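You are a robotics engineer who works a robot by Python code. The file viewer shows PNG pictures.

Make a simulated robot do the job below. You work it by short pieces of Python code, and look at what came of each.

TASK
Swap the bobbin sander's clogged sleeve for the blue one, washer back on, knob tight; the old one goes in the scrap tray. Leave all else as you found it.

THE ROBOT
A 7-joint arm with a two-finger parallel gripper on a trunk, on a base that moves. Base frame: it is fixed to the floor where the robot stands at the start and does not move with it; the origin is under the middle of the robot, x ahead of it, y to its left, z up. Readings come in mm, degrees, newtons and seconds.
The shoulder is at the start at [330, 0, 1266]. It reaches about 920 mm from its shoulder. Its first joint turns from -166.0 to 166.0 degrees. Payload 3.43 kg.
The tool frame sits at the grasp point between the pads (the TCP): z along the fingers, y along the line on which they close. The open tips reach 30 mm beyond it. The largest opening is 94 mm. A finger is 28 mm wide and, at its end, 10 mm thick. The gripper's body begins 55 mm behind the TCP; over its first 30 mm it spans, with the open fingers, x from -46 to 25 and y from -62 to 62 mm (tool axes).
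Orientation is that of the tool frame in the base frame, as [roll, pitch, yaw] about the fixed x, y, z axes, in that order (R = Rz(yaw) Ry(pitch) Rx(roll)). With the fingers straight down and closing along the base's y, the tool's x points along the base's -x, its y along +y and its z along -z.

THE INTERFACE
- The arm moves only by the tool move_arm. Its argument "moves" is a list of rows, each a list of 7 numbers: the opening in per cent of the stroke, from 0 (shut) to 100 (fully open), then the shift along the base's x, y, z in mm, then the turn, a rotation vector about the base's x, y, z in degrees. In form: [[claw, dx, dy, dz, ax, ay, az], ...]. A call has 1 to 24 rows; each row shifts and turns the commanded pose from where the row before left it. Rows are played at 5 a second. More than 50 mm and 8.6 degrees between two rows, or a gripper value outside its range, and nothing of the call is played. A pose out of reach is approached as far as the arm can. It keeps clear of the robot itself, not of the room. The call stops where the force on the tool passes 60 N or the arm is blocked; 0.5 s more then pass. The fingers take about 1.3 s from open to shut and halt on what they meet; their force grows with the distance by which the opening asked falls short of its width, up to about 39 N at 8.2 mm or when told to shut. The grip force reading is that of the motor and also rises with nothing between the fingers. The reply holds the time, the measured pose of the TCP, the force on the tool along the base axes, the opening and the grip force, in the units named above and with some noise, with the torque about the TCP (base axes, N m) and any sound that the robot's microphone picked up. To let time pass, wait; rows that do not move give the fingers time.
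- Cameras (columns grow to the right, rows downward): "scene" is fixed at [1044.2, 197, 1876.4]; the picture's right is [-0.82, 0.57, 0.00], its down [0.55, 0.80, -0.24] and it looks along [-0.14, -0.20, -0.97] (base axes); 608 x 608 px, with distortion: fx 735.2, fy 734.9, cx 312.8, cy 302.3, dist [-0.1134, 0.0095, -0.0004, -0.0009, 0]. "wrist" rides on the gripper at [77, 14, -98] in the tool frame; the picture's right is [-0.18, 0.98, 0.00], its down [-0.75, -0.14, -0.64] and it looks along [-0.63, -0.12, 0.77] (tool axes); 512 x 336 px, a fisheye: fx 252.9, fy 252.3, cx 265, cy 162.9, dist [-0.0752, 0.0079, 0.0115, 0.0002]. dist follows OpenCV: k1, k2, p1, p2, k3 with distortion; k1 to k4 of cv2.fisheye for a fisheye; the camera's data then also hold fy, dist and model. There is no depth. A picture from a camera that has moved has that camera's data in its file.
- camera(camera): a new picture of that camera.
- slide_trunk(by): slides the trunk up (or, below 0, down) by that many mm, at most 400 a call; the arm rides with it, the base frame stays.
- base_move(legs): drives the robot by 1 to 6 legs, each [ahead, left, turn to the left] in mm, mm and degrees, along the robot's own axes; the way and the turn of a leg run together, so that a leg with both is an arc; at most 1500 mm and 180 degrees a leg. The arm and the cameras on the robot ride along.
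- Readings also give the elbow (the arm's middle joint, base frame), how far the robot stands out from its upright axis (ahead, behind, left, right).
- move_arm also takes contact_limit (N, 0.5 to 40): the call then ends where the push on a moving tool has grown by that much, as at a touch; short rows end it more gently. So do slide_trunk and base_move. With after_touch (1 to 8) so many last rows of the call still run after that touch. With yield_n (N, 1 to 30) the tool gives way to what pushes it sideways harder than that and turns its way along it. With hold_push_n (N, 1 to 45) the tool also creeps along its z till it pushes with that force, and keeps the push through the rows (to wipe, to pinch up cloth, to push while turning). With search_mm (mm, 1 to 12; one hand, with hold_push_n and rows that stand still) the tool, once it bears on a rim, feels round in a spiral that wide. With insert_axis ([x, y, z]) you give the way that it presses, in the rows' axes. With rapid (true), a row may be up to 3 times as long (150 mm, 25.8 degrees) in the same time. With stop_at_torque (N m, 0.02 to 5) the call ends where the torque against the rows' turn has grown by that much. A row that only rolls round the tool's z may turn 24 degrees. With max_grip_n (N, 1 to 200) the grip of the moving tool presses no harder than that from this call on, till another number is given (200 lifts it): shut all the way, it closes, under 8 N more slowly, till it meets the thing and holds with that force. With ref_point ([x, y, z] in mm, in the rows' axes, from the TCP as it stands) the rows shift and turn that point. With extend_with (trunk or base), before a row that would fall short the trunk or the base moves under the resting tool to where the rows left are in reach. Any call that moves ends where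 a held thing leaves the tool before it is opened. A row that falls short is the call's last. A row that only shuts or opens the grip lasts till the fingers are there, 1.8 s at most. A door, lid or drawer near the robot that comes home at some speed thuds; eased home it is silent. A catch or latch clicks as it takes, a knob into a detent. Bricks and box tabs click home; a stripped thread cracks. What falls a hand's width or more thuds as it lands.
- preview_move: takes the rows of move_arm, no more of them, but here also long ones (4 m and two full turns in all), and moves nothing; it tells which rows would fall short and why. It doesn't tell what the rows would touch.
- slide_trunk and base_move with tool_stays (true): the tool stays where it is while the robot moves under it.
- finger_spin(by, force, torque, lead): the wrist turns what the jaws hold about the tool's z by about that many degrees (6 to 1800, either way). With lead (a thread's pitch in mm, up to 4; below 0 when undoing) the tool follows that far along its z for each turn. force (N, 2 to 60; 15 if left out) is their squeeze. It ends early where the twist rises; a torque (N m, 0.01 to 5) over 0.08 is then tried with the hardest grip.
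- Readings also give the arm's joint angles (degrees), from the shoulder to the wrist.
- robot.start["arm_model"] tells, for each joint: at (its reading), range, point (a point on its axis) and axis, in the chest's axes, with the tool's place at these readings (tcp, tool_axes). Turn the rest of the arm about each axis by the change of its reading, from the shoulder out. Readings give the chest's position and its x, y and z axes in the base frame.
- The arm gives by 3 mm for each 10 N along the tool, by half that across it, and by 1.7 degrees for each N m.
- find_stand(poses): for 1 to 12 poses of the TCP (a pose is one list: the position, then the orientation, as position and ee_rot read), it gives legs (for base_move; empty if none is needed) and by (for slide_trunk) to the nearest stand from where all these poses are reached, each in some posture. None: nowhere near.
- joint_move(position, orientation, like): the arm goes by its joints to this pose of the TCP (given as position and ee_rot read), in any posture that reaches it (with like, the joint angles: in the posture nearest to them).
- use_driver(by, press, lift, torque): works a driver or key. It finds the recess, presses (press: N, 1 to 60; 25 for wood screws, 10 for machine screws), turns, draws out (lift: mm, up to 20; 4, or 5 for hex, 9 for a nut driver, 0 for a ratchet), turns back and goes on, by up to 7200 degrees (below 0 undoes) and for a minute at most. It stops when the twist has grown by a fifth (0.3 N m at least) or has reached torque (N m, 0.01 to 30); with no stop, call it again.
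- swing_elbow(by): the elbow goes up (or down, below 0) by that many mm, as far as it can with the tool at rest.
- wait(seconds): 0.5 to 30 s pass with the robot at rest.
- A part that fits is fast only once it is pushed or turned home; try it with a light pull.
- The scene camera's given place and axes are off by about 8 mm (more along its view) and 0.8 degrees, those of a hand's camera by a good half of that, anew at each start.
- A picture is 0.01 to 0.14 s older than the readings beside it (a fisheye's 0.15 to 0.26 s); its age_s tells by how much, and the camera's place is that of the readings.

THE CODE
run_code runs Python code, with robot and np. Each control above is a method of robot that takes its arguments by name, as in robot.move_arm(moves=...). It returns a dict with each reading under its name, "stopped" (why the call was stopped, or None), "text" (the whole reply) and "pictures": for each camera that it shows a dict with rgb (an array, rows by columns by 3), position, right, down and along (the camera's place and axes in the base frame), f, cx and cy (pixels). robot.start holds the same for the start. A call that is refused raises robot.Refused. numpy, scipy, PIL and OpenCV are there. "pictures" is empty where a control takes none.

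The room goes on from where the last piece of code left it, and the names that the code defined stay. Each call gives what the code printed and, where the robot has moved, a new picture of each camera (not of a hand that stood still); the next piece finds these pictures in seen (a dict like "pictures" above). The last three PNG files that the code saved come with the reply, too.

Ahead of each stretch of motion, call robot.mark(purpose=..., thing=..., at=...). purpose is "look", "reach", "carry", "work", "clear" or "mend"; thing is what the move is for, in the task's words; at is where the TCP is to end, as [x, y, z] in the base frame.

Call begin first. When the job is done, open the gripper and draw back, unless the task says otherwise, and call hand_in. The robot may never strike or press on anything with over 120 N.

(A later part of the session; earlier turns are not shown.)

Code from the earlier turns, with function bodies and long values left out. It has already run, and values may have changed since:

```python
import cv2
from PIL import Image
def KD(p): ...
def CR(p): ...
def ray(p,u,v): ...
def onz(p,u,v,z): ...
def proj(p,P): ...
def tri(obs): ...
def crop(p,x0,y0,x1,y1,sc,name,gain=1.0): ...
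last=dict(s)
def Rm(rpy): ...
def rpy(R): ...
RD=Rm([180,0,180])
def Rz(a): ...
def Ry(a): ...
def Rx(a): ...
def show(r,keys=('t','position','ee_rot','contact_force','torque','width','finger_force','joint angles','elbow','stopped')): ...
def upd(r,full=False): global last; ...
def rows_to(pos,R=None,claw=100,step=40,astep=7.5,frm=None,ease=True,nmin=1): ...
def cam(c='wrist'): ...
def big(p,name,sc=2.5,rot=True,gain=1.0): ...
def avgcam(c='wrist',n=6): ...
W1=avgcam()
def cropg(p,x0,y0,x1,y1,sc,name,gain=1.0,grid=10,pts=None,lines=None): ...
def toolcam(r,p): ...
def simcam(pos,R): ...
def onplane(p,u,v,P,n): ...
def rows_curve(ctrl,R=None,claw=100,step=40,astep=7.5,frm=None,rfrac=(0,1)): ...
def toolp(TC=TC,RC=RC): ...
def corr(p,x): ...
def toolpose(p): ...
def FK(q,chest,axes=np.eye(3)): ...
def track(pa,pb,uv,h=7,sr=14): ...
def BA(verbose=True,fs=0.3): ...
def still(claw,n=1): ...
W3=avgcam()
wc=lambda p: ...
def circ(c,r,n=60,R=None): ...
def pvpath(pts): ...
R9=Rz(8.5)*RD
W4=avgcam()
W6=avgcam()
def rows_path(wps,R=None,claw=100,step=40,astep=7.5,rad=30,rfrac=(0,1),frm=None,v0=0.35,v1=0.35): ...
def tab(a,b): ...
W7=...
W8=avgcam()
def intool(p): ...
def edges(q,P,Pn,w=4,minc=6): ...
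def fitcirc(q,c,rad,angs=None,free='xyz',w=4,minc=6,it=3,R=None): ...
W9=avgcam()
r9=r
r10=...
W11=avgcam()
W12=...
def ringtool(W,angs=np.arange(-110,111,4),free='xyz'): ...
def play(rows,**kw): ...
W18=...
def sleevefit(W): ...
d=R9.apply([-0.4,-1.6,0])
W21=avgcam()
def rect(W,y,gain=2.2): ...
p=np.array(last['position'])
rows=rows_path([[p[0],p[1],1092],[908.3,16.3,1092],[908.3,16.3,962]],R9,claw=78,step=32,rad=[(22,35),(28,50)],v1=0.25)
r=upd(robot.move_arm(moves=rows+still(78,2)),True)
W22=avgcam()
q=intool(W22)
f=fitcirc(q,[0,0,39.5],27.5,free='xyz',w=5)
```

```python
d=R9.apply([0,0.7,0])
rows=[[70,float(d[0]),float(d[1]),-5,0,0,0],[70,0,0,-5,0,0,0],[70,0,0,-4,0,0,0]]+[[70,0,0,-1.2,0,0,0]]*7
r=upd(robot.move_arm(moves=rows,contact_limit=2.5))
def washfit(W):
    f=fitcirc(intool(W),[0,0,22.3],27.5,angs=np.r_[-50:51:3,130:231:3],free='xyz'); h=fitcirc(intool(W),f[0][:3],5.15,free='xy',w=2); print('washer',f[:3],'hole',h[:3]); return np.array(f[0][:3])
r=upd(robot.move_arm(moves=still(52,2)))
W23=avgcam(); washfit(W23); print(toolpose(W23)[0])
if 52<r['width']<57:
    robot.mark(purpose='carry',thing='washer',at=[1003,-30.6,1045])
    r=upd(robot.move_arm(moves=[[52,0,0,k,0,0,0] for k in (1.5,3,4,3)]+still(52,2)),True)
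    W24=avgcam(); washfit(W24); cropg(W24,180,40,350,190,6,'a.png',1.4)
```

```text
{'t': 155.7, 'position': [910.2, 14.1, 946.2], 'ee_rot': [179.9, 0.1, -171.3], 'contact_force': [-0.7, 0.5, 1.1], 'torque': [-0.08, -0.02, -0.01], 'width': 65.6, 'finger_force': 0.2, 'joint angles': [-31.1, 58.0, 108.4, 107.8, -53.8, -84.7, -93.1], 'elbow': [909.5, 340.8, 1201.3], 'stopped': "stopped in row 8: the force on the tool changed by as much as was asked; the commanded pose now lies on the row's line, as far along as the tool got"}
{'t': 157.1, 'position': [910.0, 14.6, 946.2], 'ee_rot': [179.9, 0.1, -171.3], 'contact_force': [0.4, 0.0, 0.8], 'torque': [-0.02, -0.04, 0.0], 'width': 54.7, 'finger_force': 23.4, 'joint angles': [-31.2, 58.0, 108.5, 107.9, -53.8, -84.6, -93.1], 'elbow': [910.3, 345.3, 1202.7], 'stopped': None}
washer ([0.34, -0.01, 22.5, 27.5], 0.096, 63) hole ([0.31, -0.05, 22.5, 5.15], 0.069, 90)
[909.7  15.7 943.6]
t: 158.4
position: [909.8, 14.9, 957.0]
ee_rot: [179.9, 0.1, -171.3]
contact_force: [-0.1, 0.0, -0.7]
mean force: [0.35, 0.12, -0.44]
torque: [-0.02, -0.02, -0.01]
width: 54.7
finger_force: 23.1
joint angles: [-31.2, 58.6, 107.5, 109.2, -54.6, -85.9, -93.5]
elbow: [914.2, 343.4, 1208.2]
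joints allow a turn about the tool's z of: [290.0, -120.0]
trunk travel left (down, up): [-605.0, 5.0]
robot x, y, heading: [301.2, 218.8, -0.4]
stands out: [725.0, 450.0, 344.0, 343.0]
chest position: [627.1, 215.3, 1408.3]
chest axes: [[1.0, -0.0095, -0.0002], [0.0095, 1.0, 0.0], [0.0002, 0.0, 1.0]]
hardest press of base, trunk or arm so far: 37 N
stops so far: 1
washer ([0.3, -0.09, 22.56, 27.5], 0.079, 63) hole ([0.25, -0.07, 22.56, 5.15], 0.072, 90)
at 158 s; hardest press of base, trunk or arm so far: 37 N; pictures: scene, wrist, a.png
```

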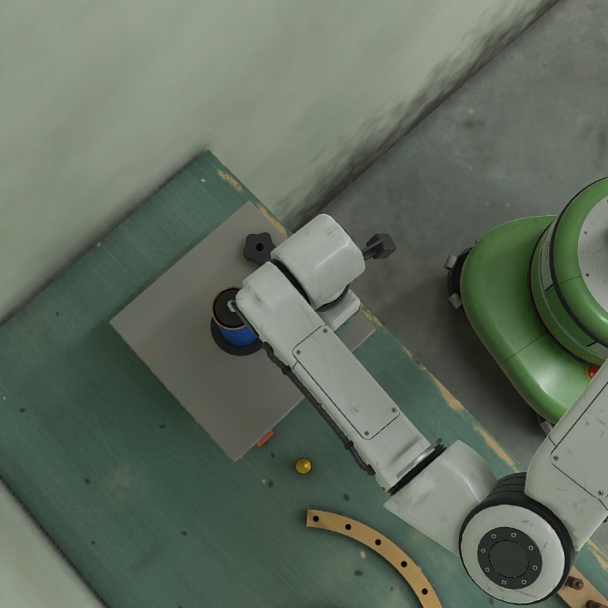

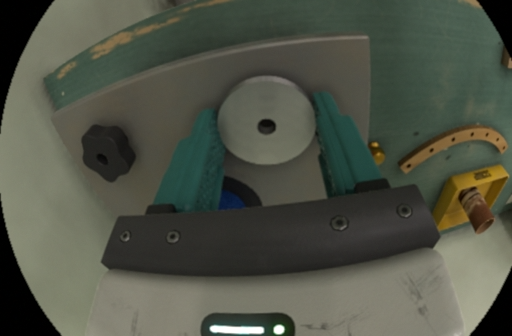

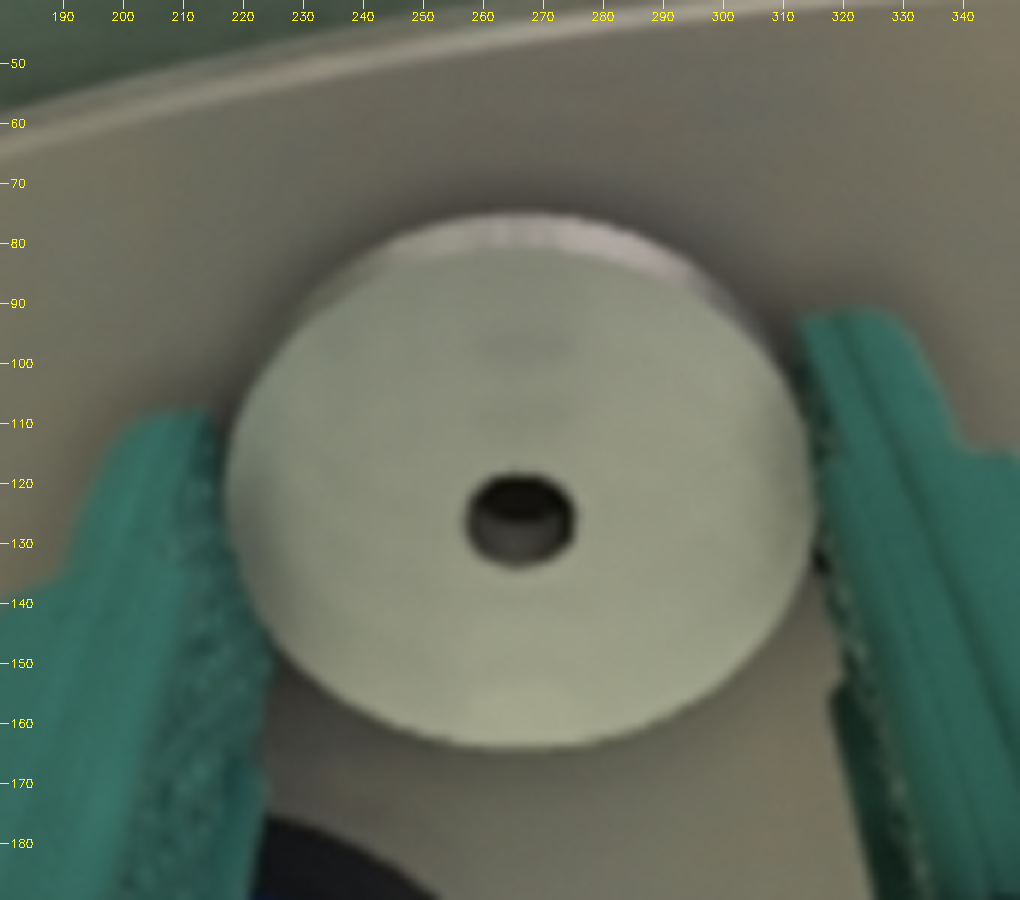

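```python
p=np.array(last['position'])
rows=rows_path([[p[0]+12,p[1]-6,1088],[1002.8,-30.8,1088],[1002.8,-30.8,1072]],R9,claw=52,step=15,rad=[(45,35),(25,14)],v0=0.3,v1=0.2)
print(len(rows))
r=upd(robot.move_arm(moves=rows+still(52,2)),True)
W25=avgcam(); r25=r; print(toolpose(W25)[0],rpy(toolpose(W25)[1]))
def studtool(W,h=121.6):
    f=ringtool(W,free='xyz'); t,Rr=toolpose(W); up=Rr.inv().apply([0,0,1.])
    c=np.array(f[0][:3])+h*up; print('ring',f,'-> axis',np.round(c,2).tolist()); return c
if r['stopped'] is None:
    washfit(W25); studtool(W25)
    print('refs'); studtool(W8); studtool(W9); studtool(W12); studtool(W21); studtool(W4)
    cropg(W25,180,10,350,190,6,'a.png',1.4)
```

```text
17
t: 162.5
position: [1002.1, -28.9, 1072.2]
ee_rot: [179.9, 0.1, -171.3]
contact_force: [-0.2, -0.5, 0.8]
mean force: [0.24, -0.02, -0.83]
torque: [0.01, 0.0, 0.06]
width: 54.7
finger_force: 23.2
joint angles: [-20.6, 68.2, 89.9, 99.1, -68.4, -93.4, -87.1]
elbow: [962.0, 299.5, 1273.6]
joints allow a turn about the tool's z of: [260.0, -100.0]
trunk travel left (down, up): [-605.0, 5.0]
robot x, y, heading: [301.2, 218.8, -0.4]
stands out: [813.0, 450.0, 344.0, 343.0]
chest position: [627.1, 215.3, 1408.0]
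chest axes: [[1.0, -0.0095, -0.0002], [0.0095, 1.0, 0.0], [0.0002, 0.0, 1.0]]
hardest press of base, trunk or arm so far: 37 N
stops so far: 1
[1001.8  -29.4 1072.1] [179.96738298927434, 0.058045057127559654, -171.36801981480028]
washer ([0.33, 0.01, 22.5, 27.5], 0.088, 68) hole ([0.23, -0.11, 22.5, 5.15], 0.095, 90)
ring ([-2.04, -1.59, 157.33, 41.3], 0.073, 56) -> axis [-2.16, -1.52, 35.73]
refs
ring ([0.28, -1.43, 131.4, 41.3], 0.064, 55) -> axis [0.43, -1.3, 9.8]
ring ([-0.52, 0.31, 131.7, 41.3], 0.069, 56) -> axis [-0.76, 0.13, 10.1]
ring ([-0.94, -0.35, 90.15, 41.3], 0.064, 55) -> axis [-0.73, -0.83, -31.45]
ring ([-0.46, -0.2, 92.71, 41.3], 0.072, 56) -> axis [-0.8, -0.15, -28.89]
ring ([-0.55, -0.2, 142.12, 41.3], 0.069, 56) -> axis [-0.78, -0.2, 20.52]
at 163 s; hardest press of base, trunk or arm so far: 37 N; pictures: scene, wrist, a.png
```

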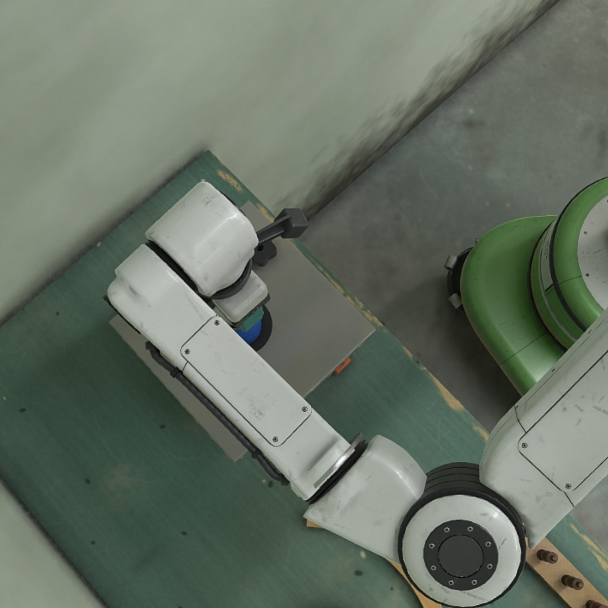

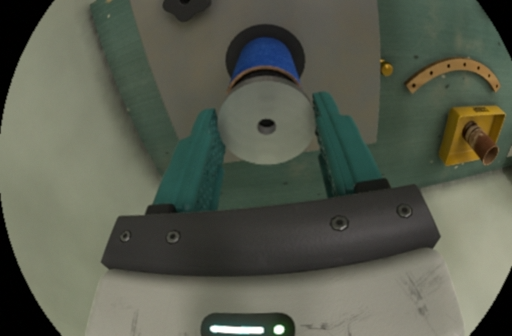

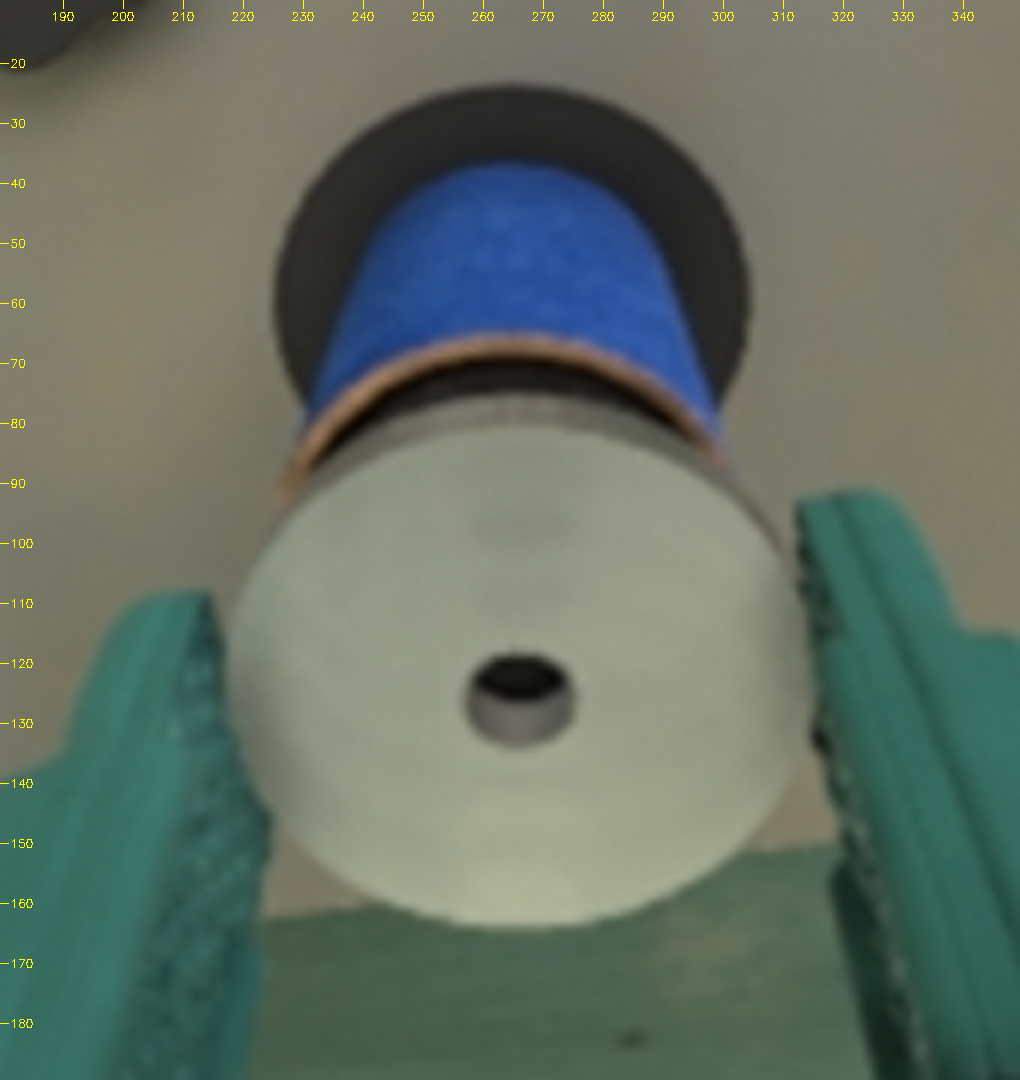

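```python
def rimtool(W,z):
    q=intool(W); c=studtool(W,99.7)
    a=fitcirc(q,c+[.8,0,0],26.9,angs=np.r_[-55:56:3],free='xy',w=1.3); b=fitcirc(q,c+[.8,0,0],24.7,angs=np.r_[-50:51:3],free='xy',w=1.3)
    print('rim',a[:3],b[:3]); return c
rimtool(W25,0)
d=R9.apply([-1.65,-1.35,2.5])
r=upd(robot.move_arm(moves=[[52,*map(float,d),0,0,0]]+still(52,2)))
W26=avgcam(); w=washfit(W26); c=studtool(W26)+[.8,.15,0]; e=c-w; print('err',e)
if np.hypot(*e[:2])<1.5:
    d=R9.apply([e[0],e[1],1.0])
    rows=[[52,*map(float,d),0,0,0]]+[[52,0,0,-1.5,0,0,0]]*4+[[52,0,0,-3,0,0,0]]*5+[[52,0,0,-1.3,0,0,0]]*5
    r=upd(robot.move_arm(moves=rows,contact_limit=3.5),True)
    W27=avgcam(); washfit(W27); studtool(W27); cropg(W27,180,10,350,190,6,'a.png',1.4)
```

```text
ring ([-2.04, -1.59, 157.33, 41.3], 0.073, 56) -> axis [-2.14, -1.53, 57.63]
rim ([-1.56, -1.49, 57.63, 26.9], 0.07, 24) ([-1.73, -1.37, 57.63, 24.7], 0.121, 34)
{'t': 163.3, 'position': [1003.4, -30.9, 1070.3], 'ee_rot': [179.9, 0.1, -171.3], 'contact_force': [0.3, 0.0, -0.9], 'torque': [0.02, 0.02, 0.0], 'width': 54.7, 'finger_force': 23.2, 'joint angles': [-20.4, 68.0, 90.0, 98.4, -68.1, -93.1, -86.6], 'elbow': [963.5, 297.5, 1270.8], 'stopped': None}
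washer ([0.3, 0.01, 22.56, 27.5], 0.107, 68) hole ([0.2, -0.1, 22.56, 5.15], 0.122, 90)
ring ([-0.32, -0.1, 154.64, 41.3], 0.07, 56) -> axis [-0.43, 0.04, 33.04]
err [ 0.1  0.2 10.5]
t: 166.4
position: [1004.5, -31.4, 1046.2]
ee_rot: [-179.9, 0.1, -171.3]
contact_force: [-0.1, -1.1, 1.0]
torque: [-0.04, 0.01, -0.01]
width: 54.7
finger_force: 23.9
joint angles: [-20.5, 66.0, 91.4, 96.9, -65.9, -91.5, -85.6]
elbow: [958.7, 297.3, 1258.1]
joints allow a turn about the tool's z of: [260.0, -100.0]
trunk travel left (down, up): [-605.0, 5.0]
robot x, y, heading: [301.2, 218.8, -0.4]
stands out: [815.0, 450.0, 344.0, 343.0]
chest position: [627.1, 215.3, 1408.0]
chest axes: [[1.0, -0.0095, -0.0002], [0.0095, 1.0, 0.0], [0.0002, 0.0, 1.0]]
hardest press of base, trunk or arm so far: 37 N
stops so far: 1
stopped in row 13: the force on the tool changed by as much as was asked; the commanded pose now lies on the row's line, as far along as the tool got
washer ([0.33, 0.01, 22.6, 27.5], 0.073, 68) hole ([0.89, -0.52, 22.6, 5.15], 0.202, 84)
ring ([0.18, 0.31, 130.56, 41.3], 0.06, 56) -> axis [-0.01, 0.22, 8.96]
at 166 s; hardest press of base, trunk or arm so far: 37 N; pictures: scene, wrist, a.png
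```

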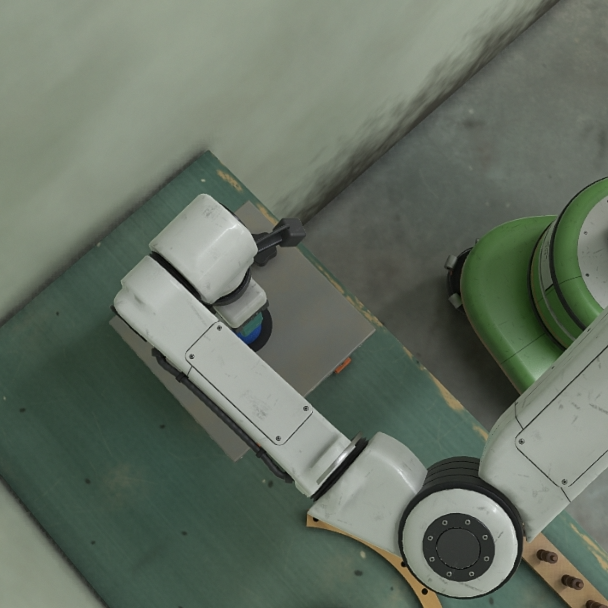

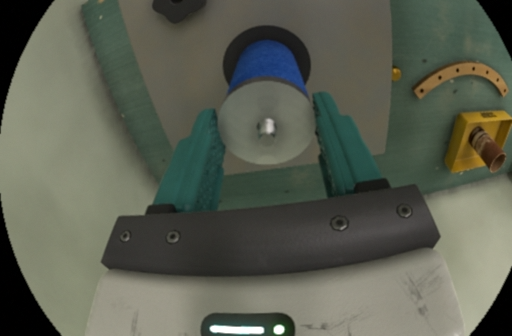

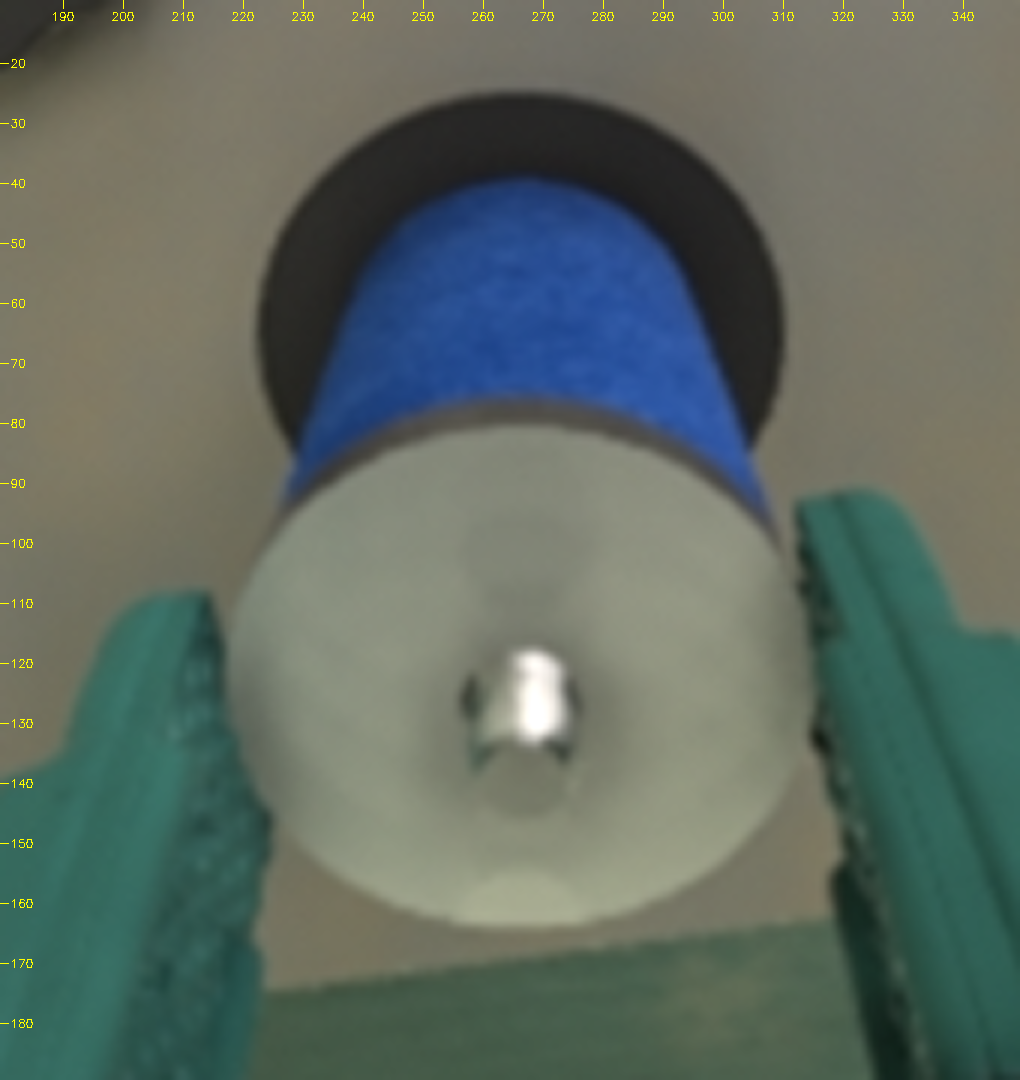

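```python
robot.mark(purpose='clear',thing='washer',at=[1004,-31,1085])
r=upd(robot.move_arm(moves=still(72,1)))
robot.mark(purpose='reach',thing='knob',at=[926.5,-104.8,950.5])
p=np.array(last['position'])
rows=rows_path([[p[0],p[1],1090],[926.5,-104.8,1090],[926.5,-104.8,952]],R9,claw=72,step=32,rad=[(16,30),(25,50)],v1=0.2)
r=upd(robot.move_arm(moves=rows+still(72,2)),True)
W28=avgcam(); r28=r; print(toolpose(W28)[0],rpy(toolpose(W28)[1]))
cropg(W28,200,50,330,190,8,'a.png',1.8)
print(track(W7,W28,(270,137),h=30,sr=14),track(W7,W4,(270,137),h=28,sr=14))
```

```text
{'t': 167.2, 'position': [1001.7, -30.8, 1045.9], 'ee_rot': [180.0, 0.1, -171.3], 'contact_force': [-0.3, -0.3, -0.2], 'torque': [0.0, 0.0, 0.0], 'width': 68.0, 'finger_force': 0.1, 'joint angles': [-20.7, 66.0, 91.5, 97.0, -65.9, -91.5, -85.6], 'elbow': [956.7, 297.2, 1256.2], 'stopped': None}
t: 169.9
position: [928.3, -104.6, 951.4]
ee_rot: [180.0, 0.1, -171.3]
contact_force: [0.7, 0.5, 0.6]
mean force: [0.23, 0.01, -0.42]
torque: [-0.02, 0.0, -0.03]
width: 68.0
finger_force: 0.0
joint angles: [-8.7, 57.1, 96.4, 90.8, -56.8, -85.1, -94.7]
elbow: [939.9, 224.4, 1203.1]
joints allow a turn about the tool's z of: [270.0, -110.0]
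trunk travel left (down, up): [-605.0, 5.0]
robot x, y, heading: [301.2, 218.8, -0.4]
stands out: [750.0, 450.0, 344.0, 369.0]
chest position: [627.1, 215.3, 1408.3]
chest axes: [[1.0, -0.0095, -0.0002], [0.0095, 1.0, 0.0], [0.0002, 0.0, 1.0]]
hardest press of base, trunk or arm so far: 37 N
stops so far: 1
[ 928.5 -103.6  949.8] [-179.93230571983335, 0.07829236787276038, -171.4181205808861]
((270.1666666666667, 131.66666666666666), 0.9496011734008789) ((266.8333333333333, 139.16666666666666), 0.8994172811508179)
at 170 s; hardest press of base, trunk or arm so far: 37 N; pictures: scene, wrist, a.png
```

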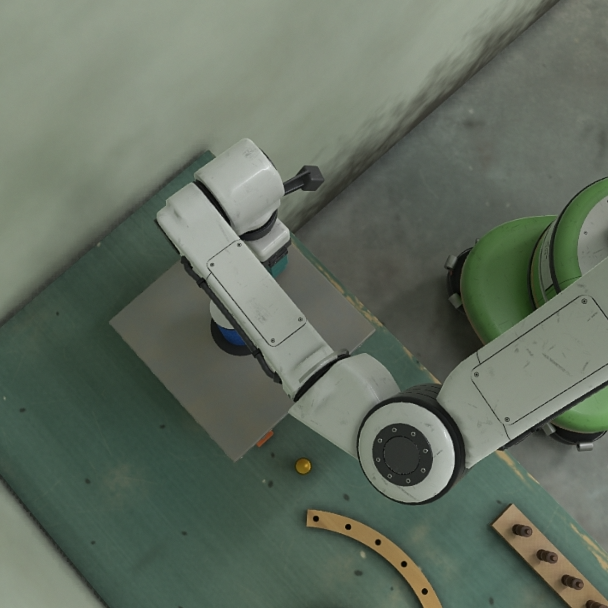

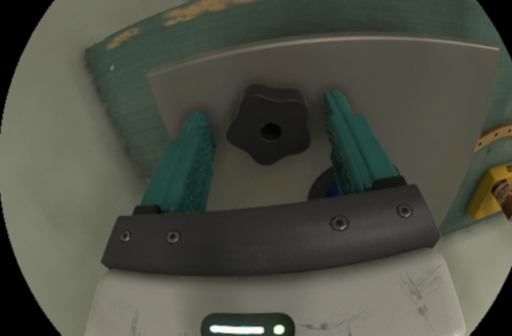

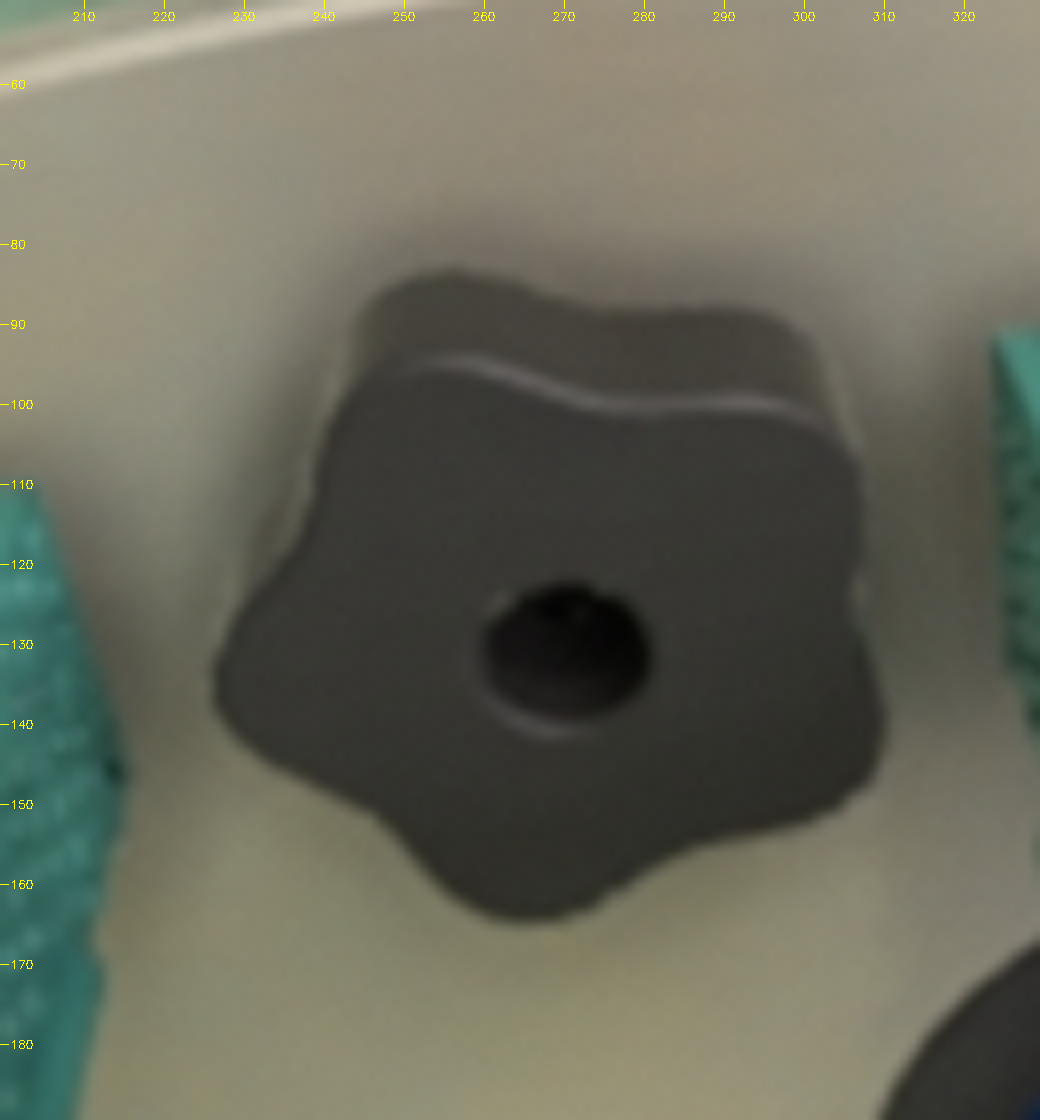

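```python
q=intool(W28); kc=onz(q,270.2,131.5,11.6); print(kc, onz(q,270,137,9.2), onz(q,266.8,139.2,9.0))
d=R9.apply([kc[0]-0.3,kc[1]-1.75,1.3])
r=upd(robot.move_arm(moves=[[58,*map(float,d),0,0,0]]+still(38,2)))
W29=avgcam(); uv,sc_=track(W7,W29,(270,137),h=28,sr=10); print(uv,sc_,onz(q,*uv,10.3))
R80=Rz(80.5)*RD
if 39<r['width']<44:
    robot.mark(purpose='carry',thing='knob',at=[1004.7,-31.2,1063])
    p=np.array(last['position']); g=np.array([1003.2,-30.9,0])-R80.apply([0.3,1.75,0])
    rows=rows_path([[p[0]+5,p[1]+5,1096],[g[0],g[1],1096],[g[0],g[1],1076]],R80,claw=38,step=24,rad=[(45,35),(25,17)],rfrac=(0.3,0.92),v1=0.2)
    pv=robot.preview_move(moves=rows)['text']; print(len(rows),pv)
    if 'every row' in pv:
        r=upd(robot.move_arm(moves=rows+still(38,2)),True)
        W30=avgcam(); uv,sc_=track(W7,W30,(270,137),h=28,sr=10); kc=onz(q,*uv,10.3); print(uv,sc_,kc)
        print(toolpose(W30)[0],rpy(toolpose(W30)[1])); c=studtool(W30); cropg(W30,180,10,350,190,6,'a.png',1.6)
```

```text
[ 3.7  2.6 11.6] [2.  2.2 9.2] [1.1 0.4 9. ]
{'t': 172.0, 'position': [925.6, -104.5, 949.4], 'ee_rot': [180.0, 0.1, -171.3], 'contact_force': [-0.9, -0.5, -0.4], 'torque': [-0.05, 0.0, 0.02], 'width': 41.3, 'finger_force': 23.4, 'joint angles': [-8.7, 56.9, 96.5, 91.1, -56.6, -85.1, -95.0], 'elbow': [935.4, 223.9, 1203.4], 'stopped': None}
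(270.1666666666667, 137.83333333333334) 0.993316113948822 [ 0.7  2.1 10.3]
18 every row is in reach
t: 176.1
position: [1003.4, -30.7, 1077.1]
ee_rot: [180.0, -0.2, -99.9]
contact_force: [0.2, 0.1, -0.1]
mean force: [-0.03, 0.01, -0.61]
torque: [-0.01, -0.01, 0.0]
width: 41.3
finger_force: 23.7
joint angles: [-20.5, 62.1, 82.9, 99.2, -63.2, -100.4, -155.2]
elbow: [950.1, 293.8, 1237.2]
joints allow a turn about the tool's z of: [330.0, -20.0]
trunk travel left (down, up): [-605.0, 5.0]
robot x, y, heading: [301.2, 218.8, -0.4]
stands out: [817.0, 450.0, 344.0, 344.0]
chest position: [626.5, 216.4, 1408.9]
chest axes: [[1.0, -0.0095, -0.0002], [0.0095, 1.0, 0.0], [0.0002, 0.0, 1.0]]
hardest press of base, trunk or arm so far: 37 N
stops so far: 1
(270.8333333333333, 137.66666666666666) 0.7332370281219482 [ 0.8  2.4 10.3]
[1004.7  -29.5 1076.6] [179.94895248248667, -0.24437427415670493, -99.90902175891166]
ring ([-1.07, 0.27, 163.19, 41.3], 0.102, 56) -> axis [-0.55, 0.38, 41.59]
at 176 s; hardest press of base, trunk or arm so far: 37 N; pictures: scene, wrist, a.png
```

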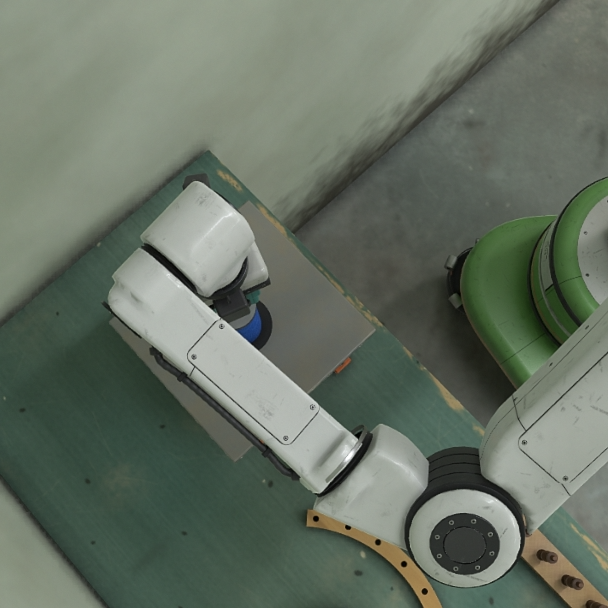

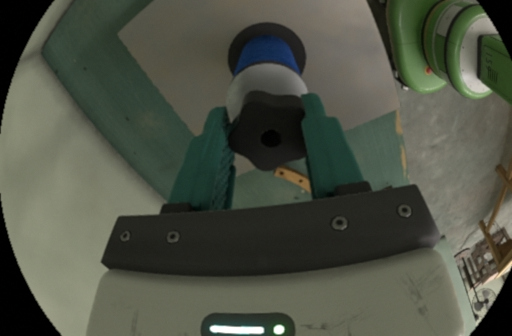

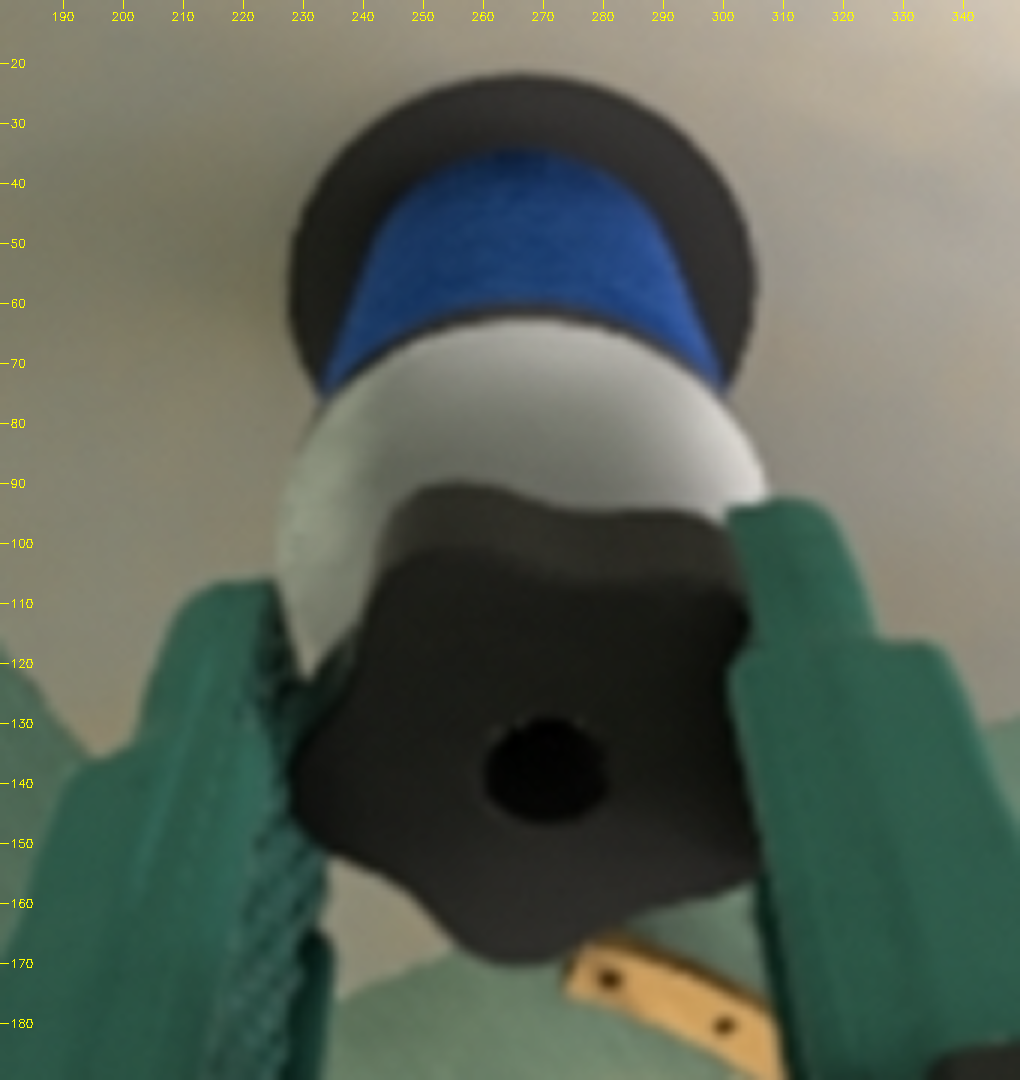

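```python
studtool(W6)
d=R80.apply([0.55,-1.2,2.5])
rows=[[38,*map(float,d),0,0,0]]+[[38,0,0,-1.5,0,0,0]]*11
r=upd(robot.move_arm(moves=rows,contact_limit=4),True)
W31=avgcam(); print(toolpose(W31)[0],rpy(toolpose(W31)[1])); c=studtool(W31); print(track(W30,W31,(270,137),h=28,sr=6)); cropg(W31,180,10,350,190,6,'a.png',1.6)
```

```text
ring ([1.78, 1.01, 153.18, 41.3], 0.064, 56) -> axis [0.53, 1.4, 31.59]
t: 178.6
position: [1005.1, -31.2, 1064.5]
ee_rot: [180.0, 0.0, -99.8]
contact_force: [0.2, 2.2, 1.2]
torque: [0.0, -0.04, -0.03]
width: 41.3
finger_force: 23.1
joint angles: [-20.5, 61.0, 83.6, 98.2, -61.9, -99.5, -154.4]
elbow: [950.0, 293.6, 1232.0]
joints allow a turn about the tool's z of: [330.0, -30.0]
trunk travel left (down, up): [-604.0, 6.0]
robot x, y, heading: [301.2, 218.8, -0.4]
stands out: [818.0, 450.0, 344.0, 345.0]
chest position: [626.5, 216.6, 1408.9]
chest axes: [[1.0, -0.0093, -0.0002], [0.0093, 1.0, -0.0001], [0.0002, 0.0001, 1.0]]
hardest press of base, trunk or arm so far: 37 N
stops so far: 1
stopped in row 10: the force on the tool changed by as much as was asked; the commanded pose now lies on the row's line, as far along as the tool got
[1006.1  -30.1 1064.2] [179.9870554742816, -0.02863092821043283, -99.96504974229141]
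ring ([-0.62, 1.9, 148.9, 41.3], 0.071, 56) -> axis [-0.56, 1.93, 27.3]
((269.8333333333333, 136.66666666666666), 0.9935511946678162)
at 179 s; hardest press of base, trunk or arm so far: 37 N; pictures: scene, wrist, a.png
```

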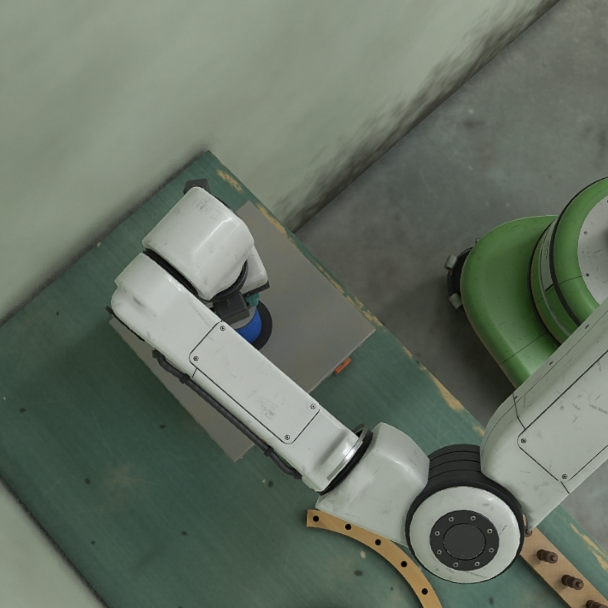

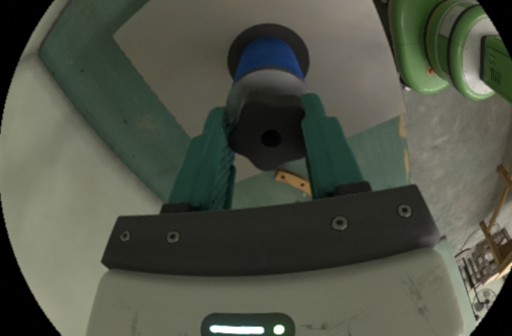

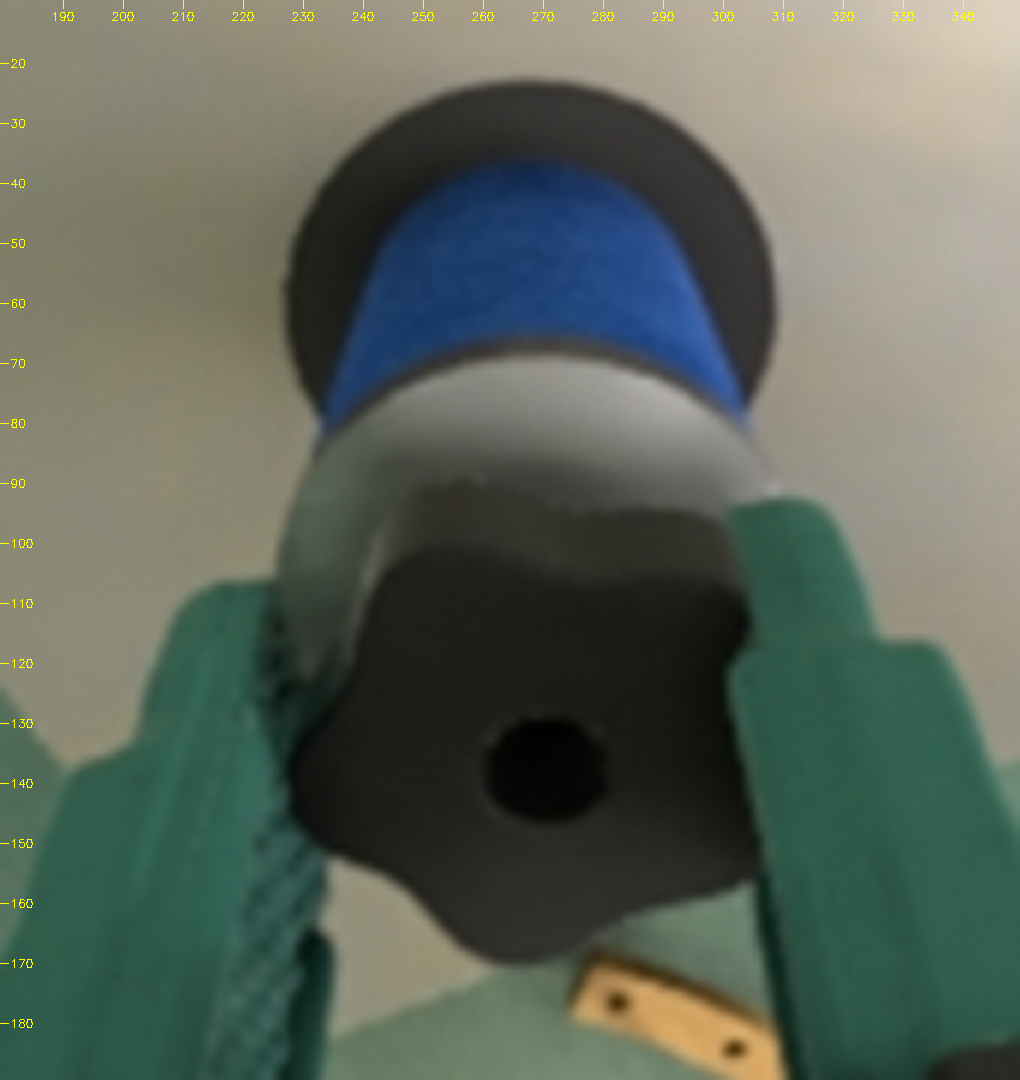

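```python
robot.mark(purpose='work',thing='knob',at=[1004,-31,1058])
ref=[float(a) for a in Rm(last['ee_rot']).apply([-0.2,1.7,0])]
try:
    r=upd(robot.move_arm(moves=[[38,0,0,0,0,0,-a] for a in [9]+[18]*15+[9]],ref_point=ref,hold_push_n=4,stop_at_torque=0.4),True)
    W32=avgcam(); print(toolpose(W32)[0],rpy(toolpose(W32)[1])); c=studtool(W32); cropg(W32,180,10,350,190,6,'a.png',1.6)
except robot.Refused as e: print(e)
```

```text
t: 182.5
position: [1004.2, -29.2, 1062.4]
ee_rot: [-179.9, 0.0, -27.9]
contact_force: [-0.9, 4.5, 1.6]
torque: [-0.03, -0.04, 0.03]
width: 41.3
finger_force: 22.7
joint angles: [-18.5, 79.6, 101.8, 97.3, -78.0, -80.0, 126.5]
elbow: [985.5, 295.7, 1333.0]
joints allow a turn about the tool's z of: [40.0, -310.0]
trunk travel left (down, up): [-604.0, 6.0]
robot x, y, heading: [301.2, 218.8, -0.4]
stands out: [816.0, 450.0, 344.0, 344.0]
chest position: [626.4, 216.7, 1408.9]
chest axes: [[1.0, -0.0094, -0.0001], [0.0094, 1.0, -0.0002], [0.0001, 0.0002, 1.0]]
hardest press of base, trunk or arm so far: 37 N
stops so far: 1
[1004.3  -28.8 1062.4] [-179.97844085415844, 0.00684203749674816, -28.20108642189444]
ring ([-0.51, 2.18, 148.12, 41.3], 0.112, 56) -> axis [-0.52, 2.13, 26.52]
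at 182 s; hardest press of base, trunk or arm so far: 37 N; pictures: scene, wrist, a.png
```

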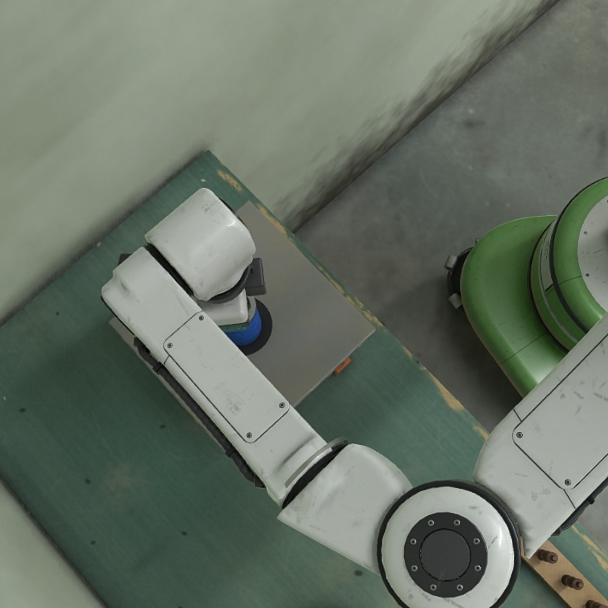

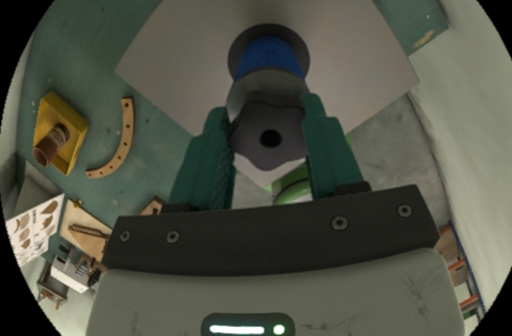

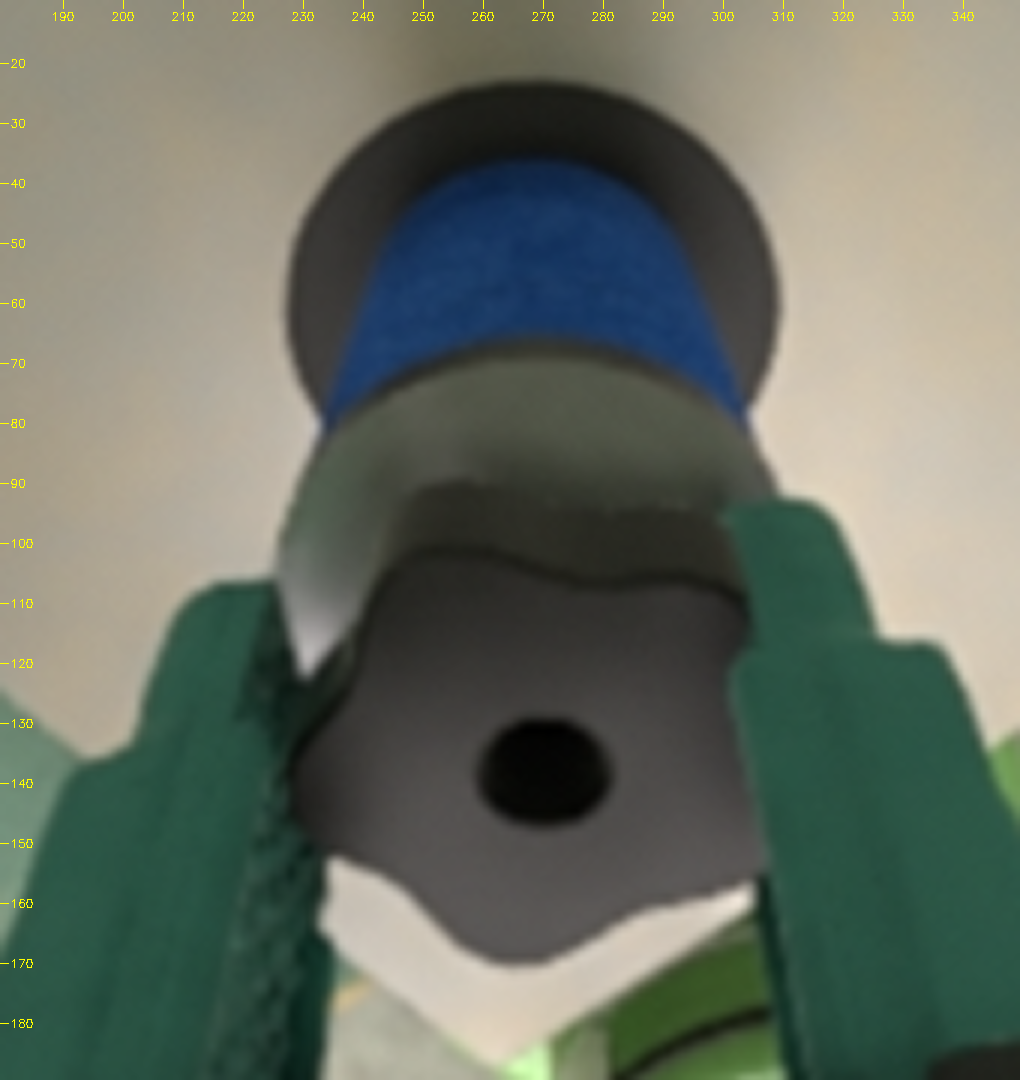

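```python
def refp(): return [float(a) for a in Rm(last['ee_rot']).apply([-0.2,1.8,0])]
def back(deg,shift=(0,0,0)):
    n=int(np.ceil(deg/22.5)); w=np.r_[.5,np.ones(n-1),.5]; w=w/w.sum()*deg
    rows=[[60,*map(float,shift),0,0,0]]+still(60,1)+[[60,0,0,0,0,0,float(a)] for a in w]
    return rows
ok=True
for i in range(3):
    F=np.array(last['contact_force']); sh=np.clip(F*0.08,-0.5,0.5); sh[2]=0.3
    r=upd(robot.move_arm(moves=back(288,sh)+still(38,1),ref_point=refp()))
    if r['stopped'] or not 40<r['width']<44: print(r['text']); break
    r=upd(robot.move_arm(moves=[[38,0,0,0,0,0,-a] for a in [9]+[18]*15+[9]],ref_point=refp(),hold_push_n=2,stop_at_torque=0.35))
    W33=avgcam(n=3); studtool(W33)
    if r['stopped']: print(r['text']); break
cropg(W33,180,10,350,190,6,'a.png',1.6)
```

```text
{'t': 189.1, 'position': [1004.7, -31.1, 1063.1], 'ee_rot': [179.8, 0.0, -99.6], 'contact_force': [-0.2, 2.1, 1.8], 'torque': [-0.05, 0.01, -0.04], 'width': 41.4, 'finger_force': 23.3, 'joint angles': [-20.3, 57.3, 80.1, 98.3, -58.4, -102.8, -152.3], 'elbow': [937.0, 290.1, 1216.2], 'stopped': None}
{'t': 192.9, 'position': [1004.5, -28.6, 1060.8], 'ee_rot': [-180.0, 0.0, -27.8], 'contact_force': [-1.3, 5.4, 2.3], 'torque': [0.0, -0.01, -0.02], 'width': 41.4, 'finger_force': 23.2, 'joint angles': [-18.8, 78.6, 101.1, 97.3, -77.1, -80.6, 126.7], 'elbow': [983.9, 293.9, 1329.6], 'stopped': None}
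ring ([-0.59, 1.68, 146.09, 41.3], 0.068, 56) -> axis [-0.57, 1.72, 24.49]
{'t': 198.5, 'position': [1006.0, -32.1, 1060.2], 'ee_rot': [179.9, 0.1, -99.8], 'contact_force': [2.0, -0.8, -0.5], 'torque': [0.01, -0.02, 0.01], 'width': 41.3, 'finger_force': 23.2, 'joint angles': [-20.0, 55.3, 78.2, 98.5, -56.1, -104.7, -151.1], 'elbow': [934.4, 283.2, 1205.0], 'stopped': None}
{'t': 202.4, 'position': [1004.5, -30.6, 1059.6], 'ee_rot': [-179.9, -0.1, -27.9], 'contact_force': [1.3, 1.7, 1.8], 'torque': [-0.04, 0.02, 0.01], 'width': 41.3, 'finger_force': 22.9, 'joint angles': [-18.9, 78.0, 100.7, 97.2, -76.3, -81.1, 126.8], 'elbow': [978.9, 296.1, 1326.3], 'stopped': None}
ring ([-1.48, 2.25, 144.49, 41.3], 0.06, 56) -> axis [-1.0, 1.89, 22.89]
{'t': 207.9, 'position': [1004.9, -31.9, 1060.6], 'ee_rot': [179.9, -0.1, -99.7], 'contact_force': [1.4, 2.1, 0.7], 'torque': [0.03, -0.03, -0.03], 'width': 41.3, 'finger_force': 23.4, 'joint angles': [-20.3, 56.7, 79.9, 98.3, -57.8, -102.9, -152.1], 'elbow': [935.0, 286.8, 1210.7], 'stopped': None}
{'t': 211.9, 'position': [1005.7, -29.8, 1060.1], 'ee_rot': [180.0, -0.2, -27.8], 'contact_force': [1.4, 2.4, 1.3], 'torque': [0.0, -0.02, 0.04], 'width': 41.3, 'finger_force': 23.5, 'joint angles': [-18.8, 78.5, 101.4, 97.2, -76.7, -80.3, 126.6], 'elbow': [980.2, 291.5, 1327.3], 'stopped': None}
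ring ([-1.36, 1.99, 142.91, 41.3], 0.069, 56) -> axis [-0.71, 1.9, 21.31]
at 212 s; hardest press of base, trunk or arm so far: 37 N; pictures: scene, wrist, a.png
```

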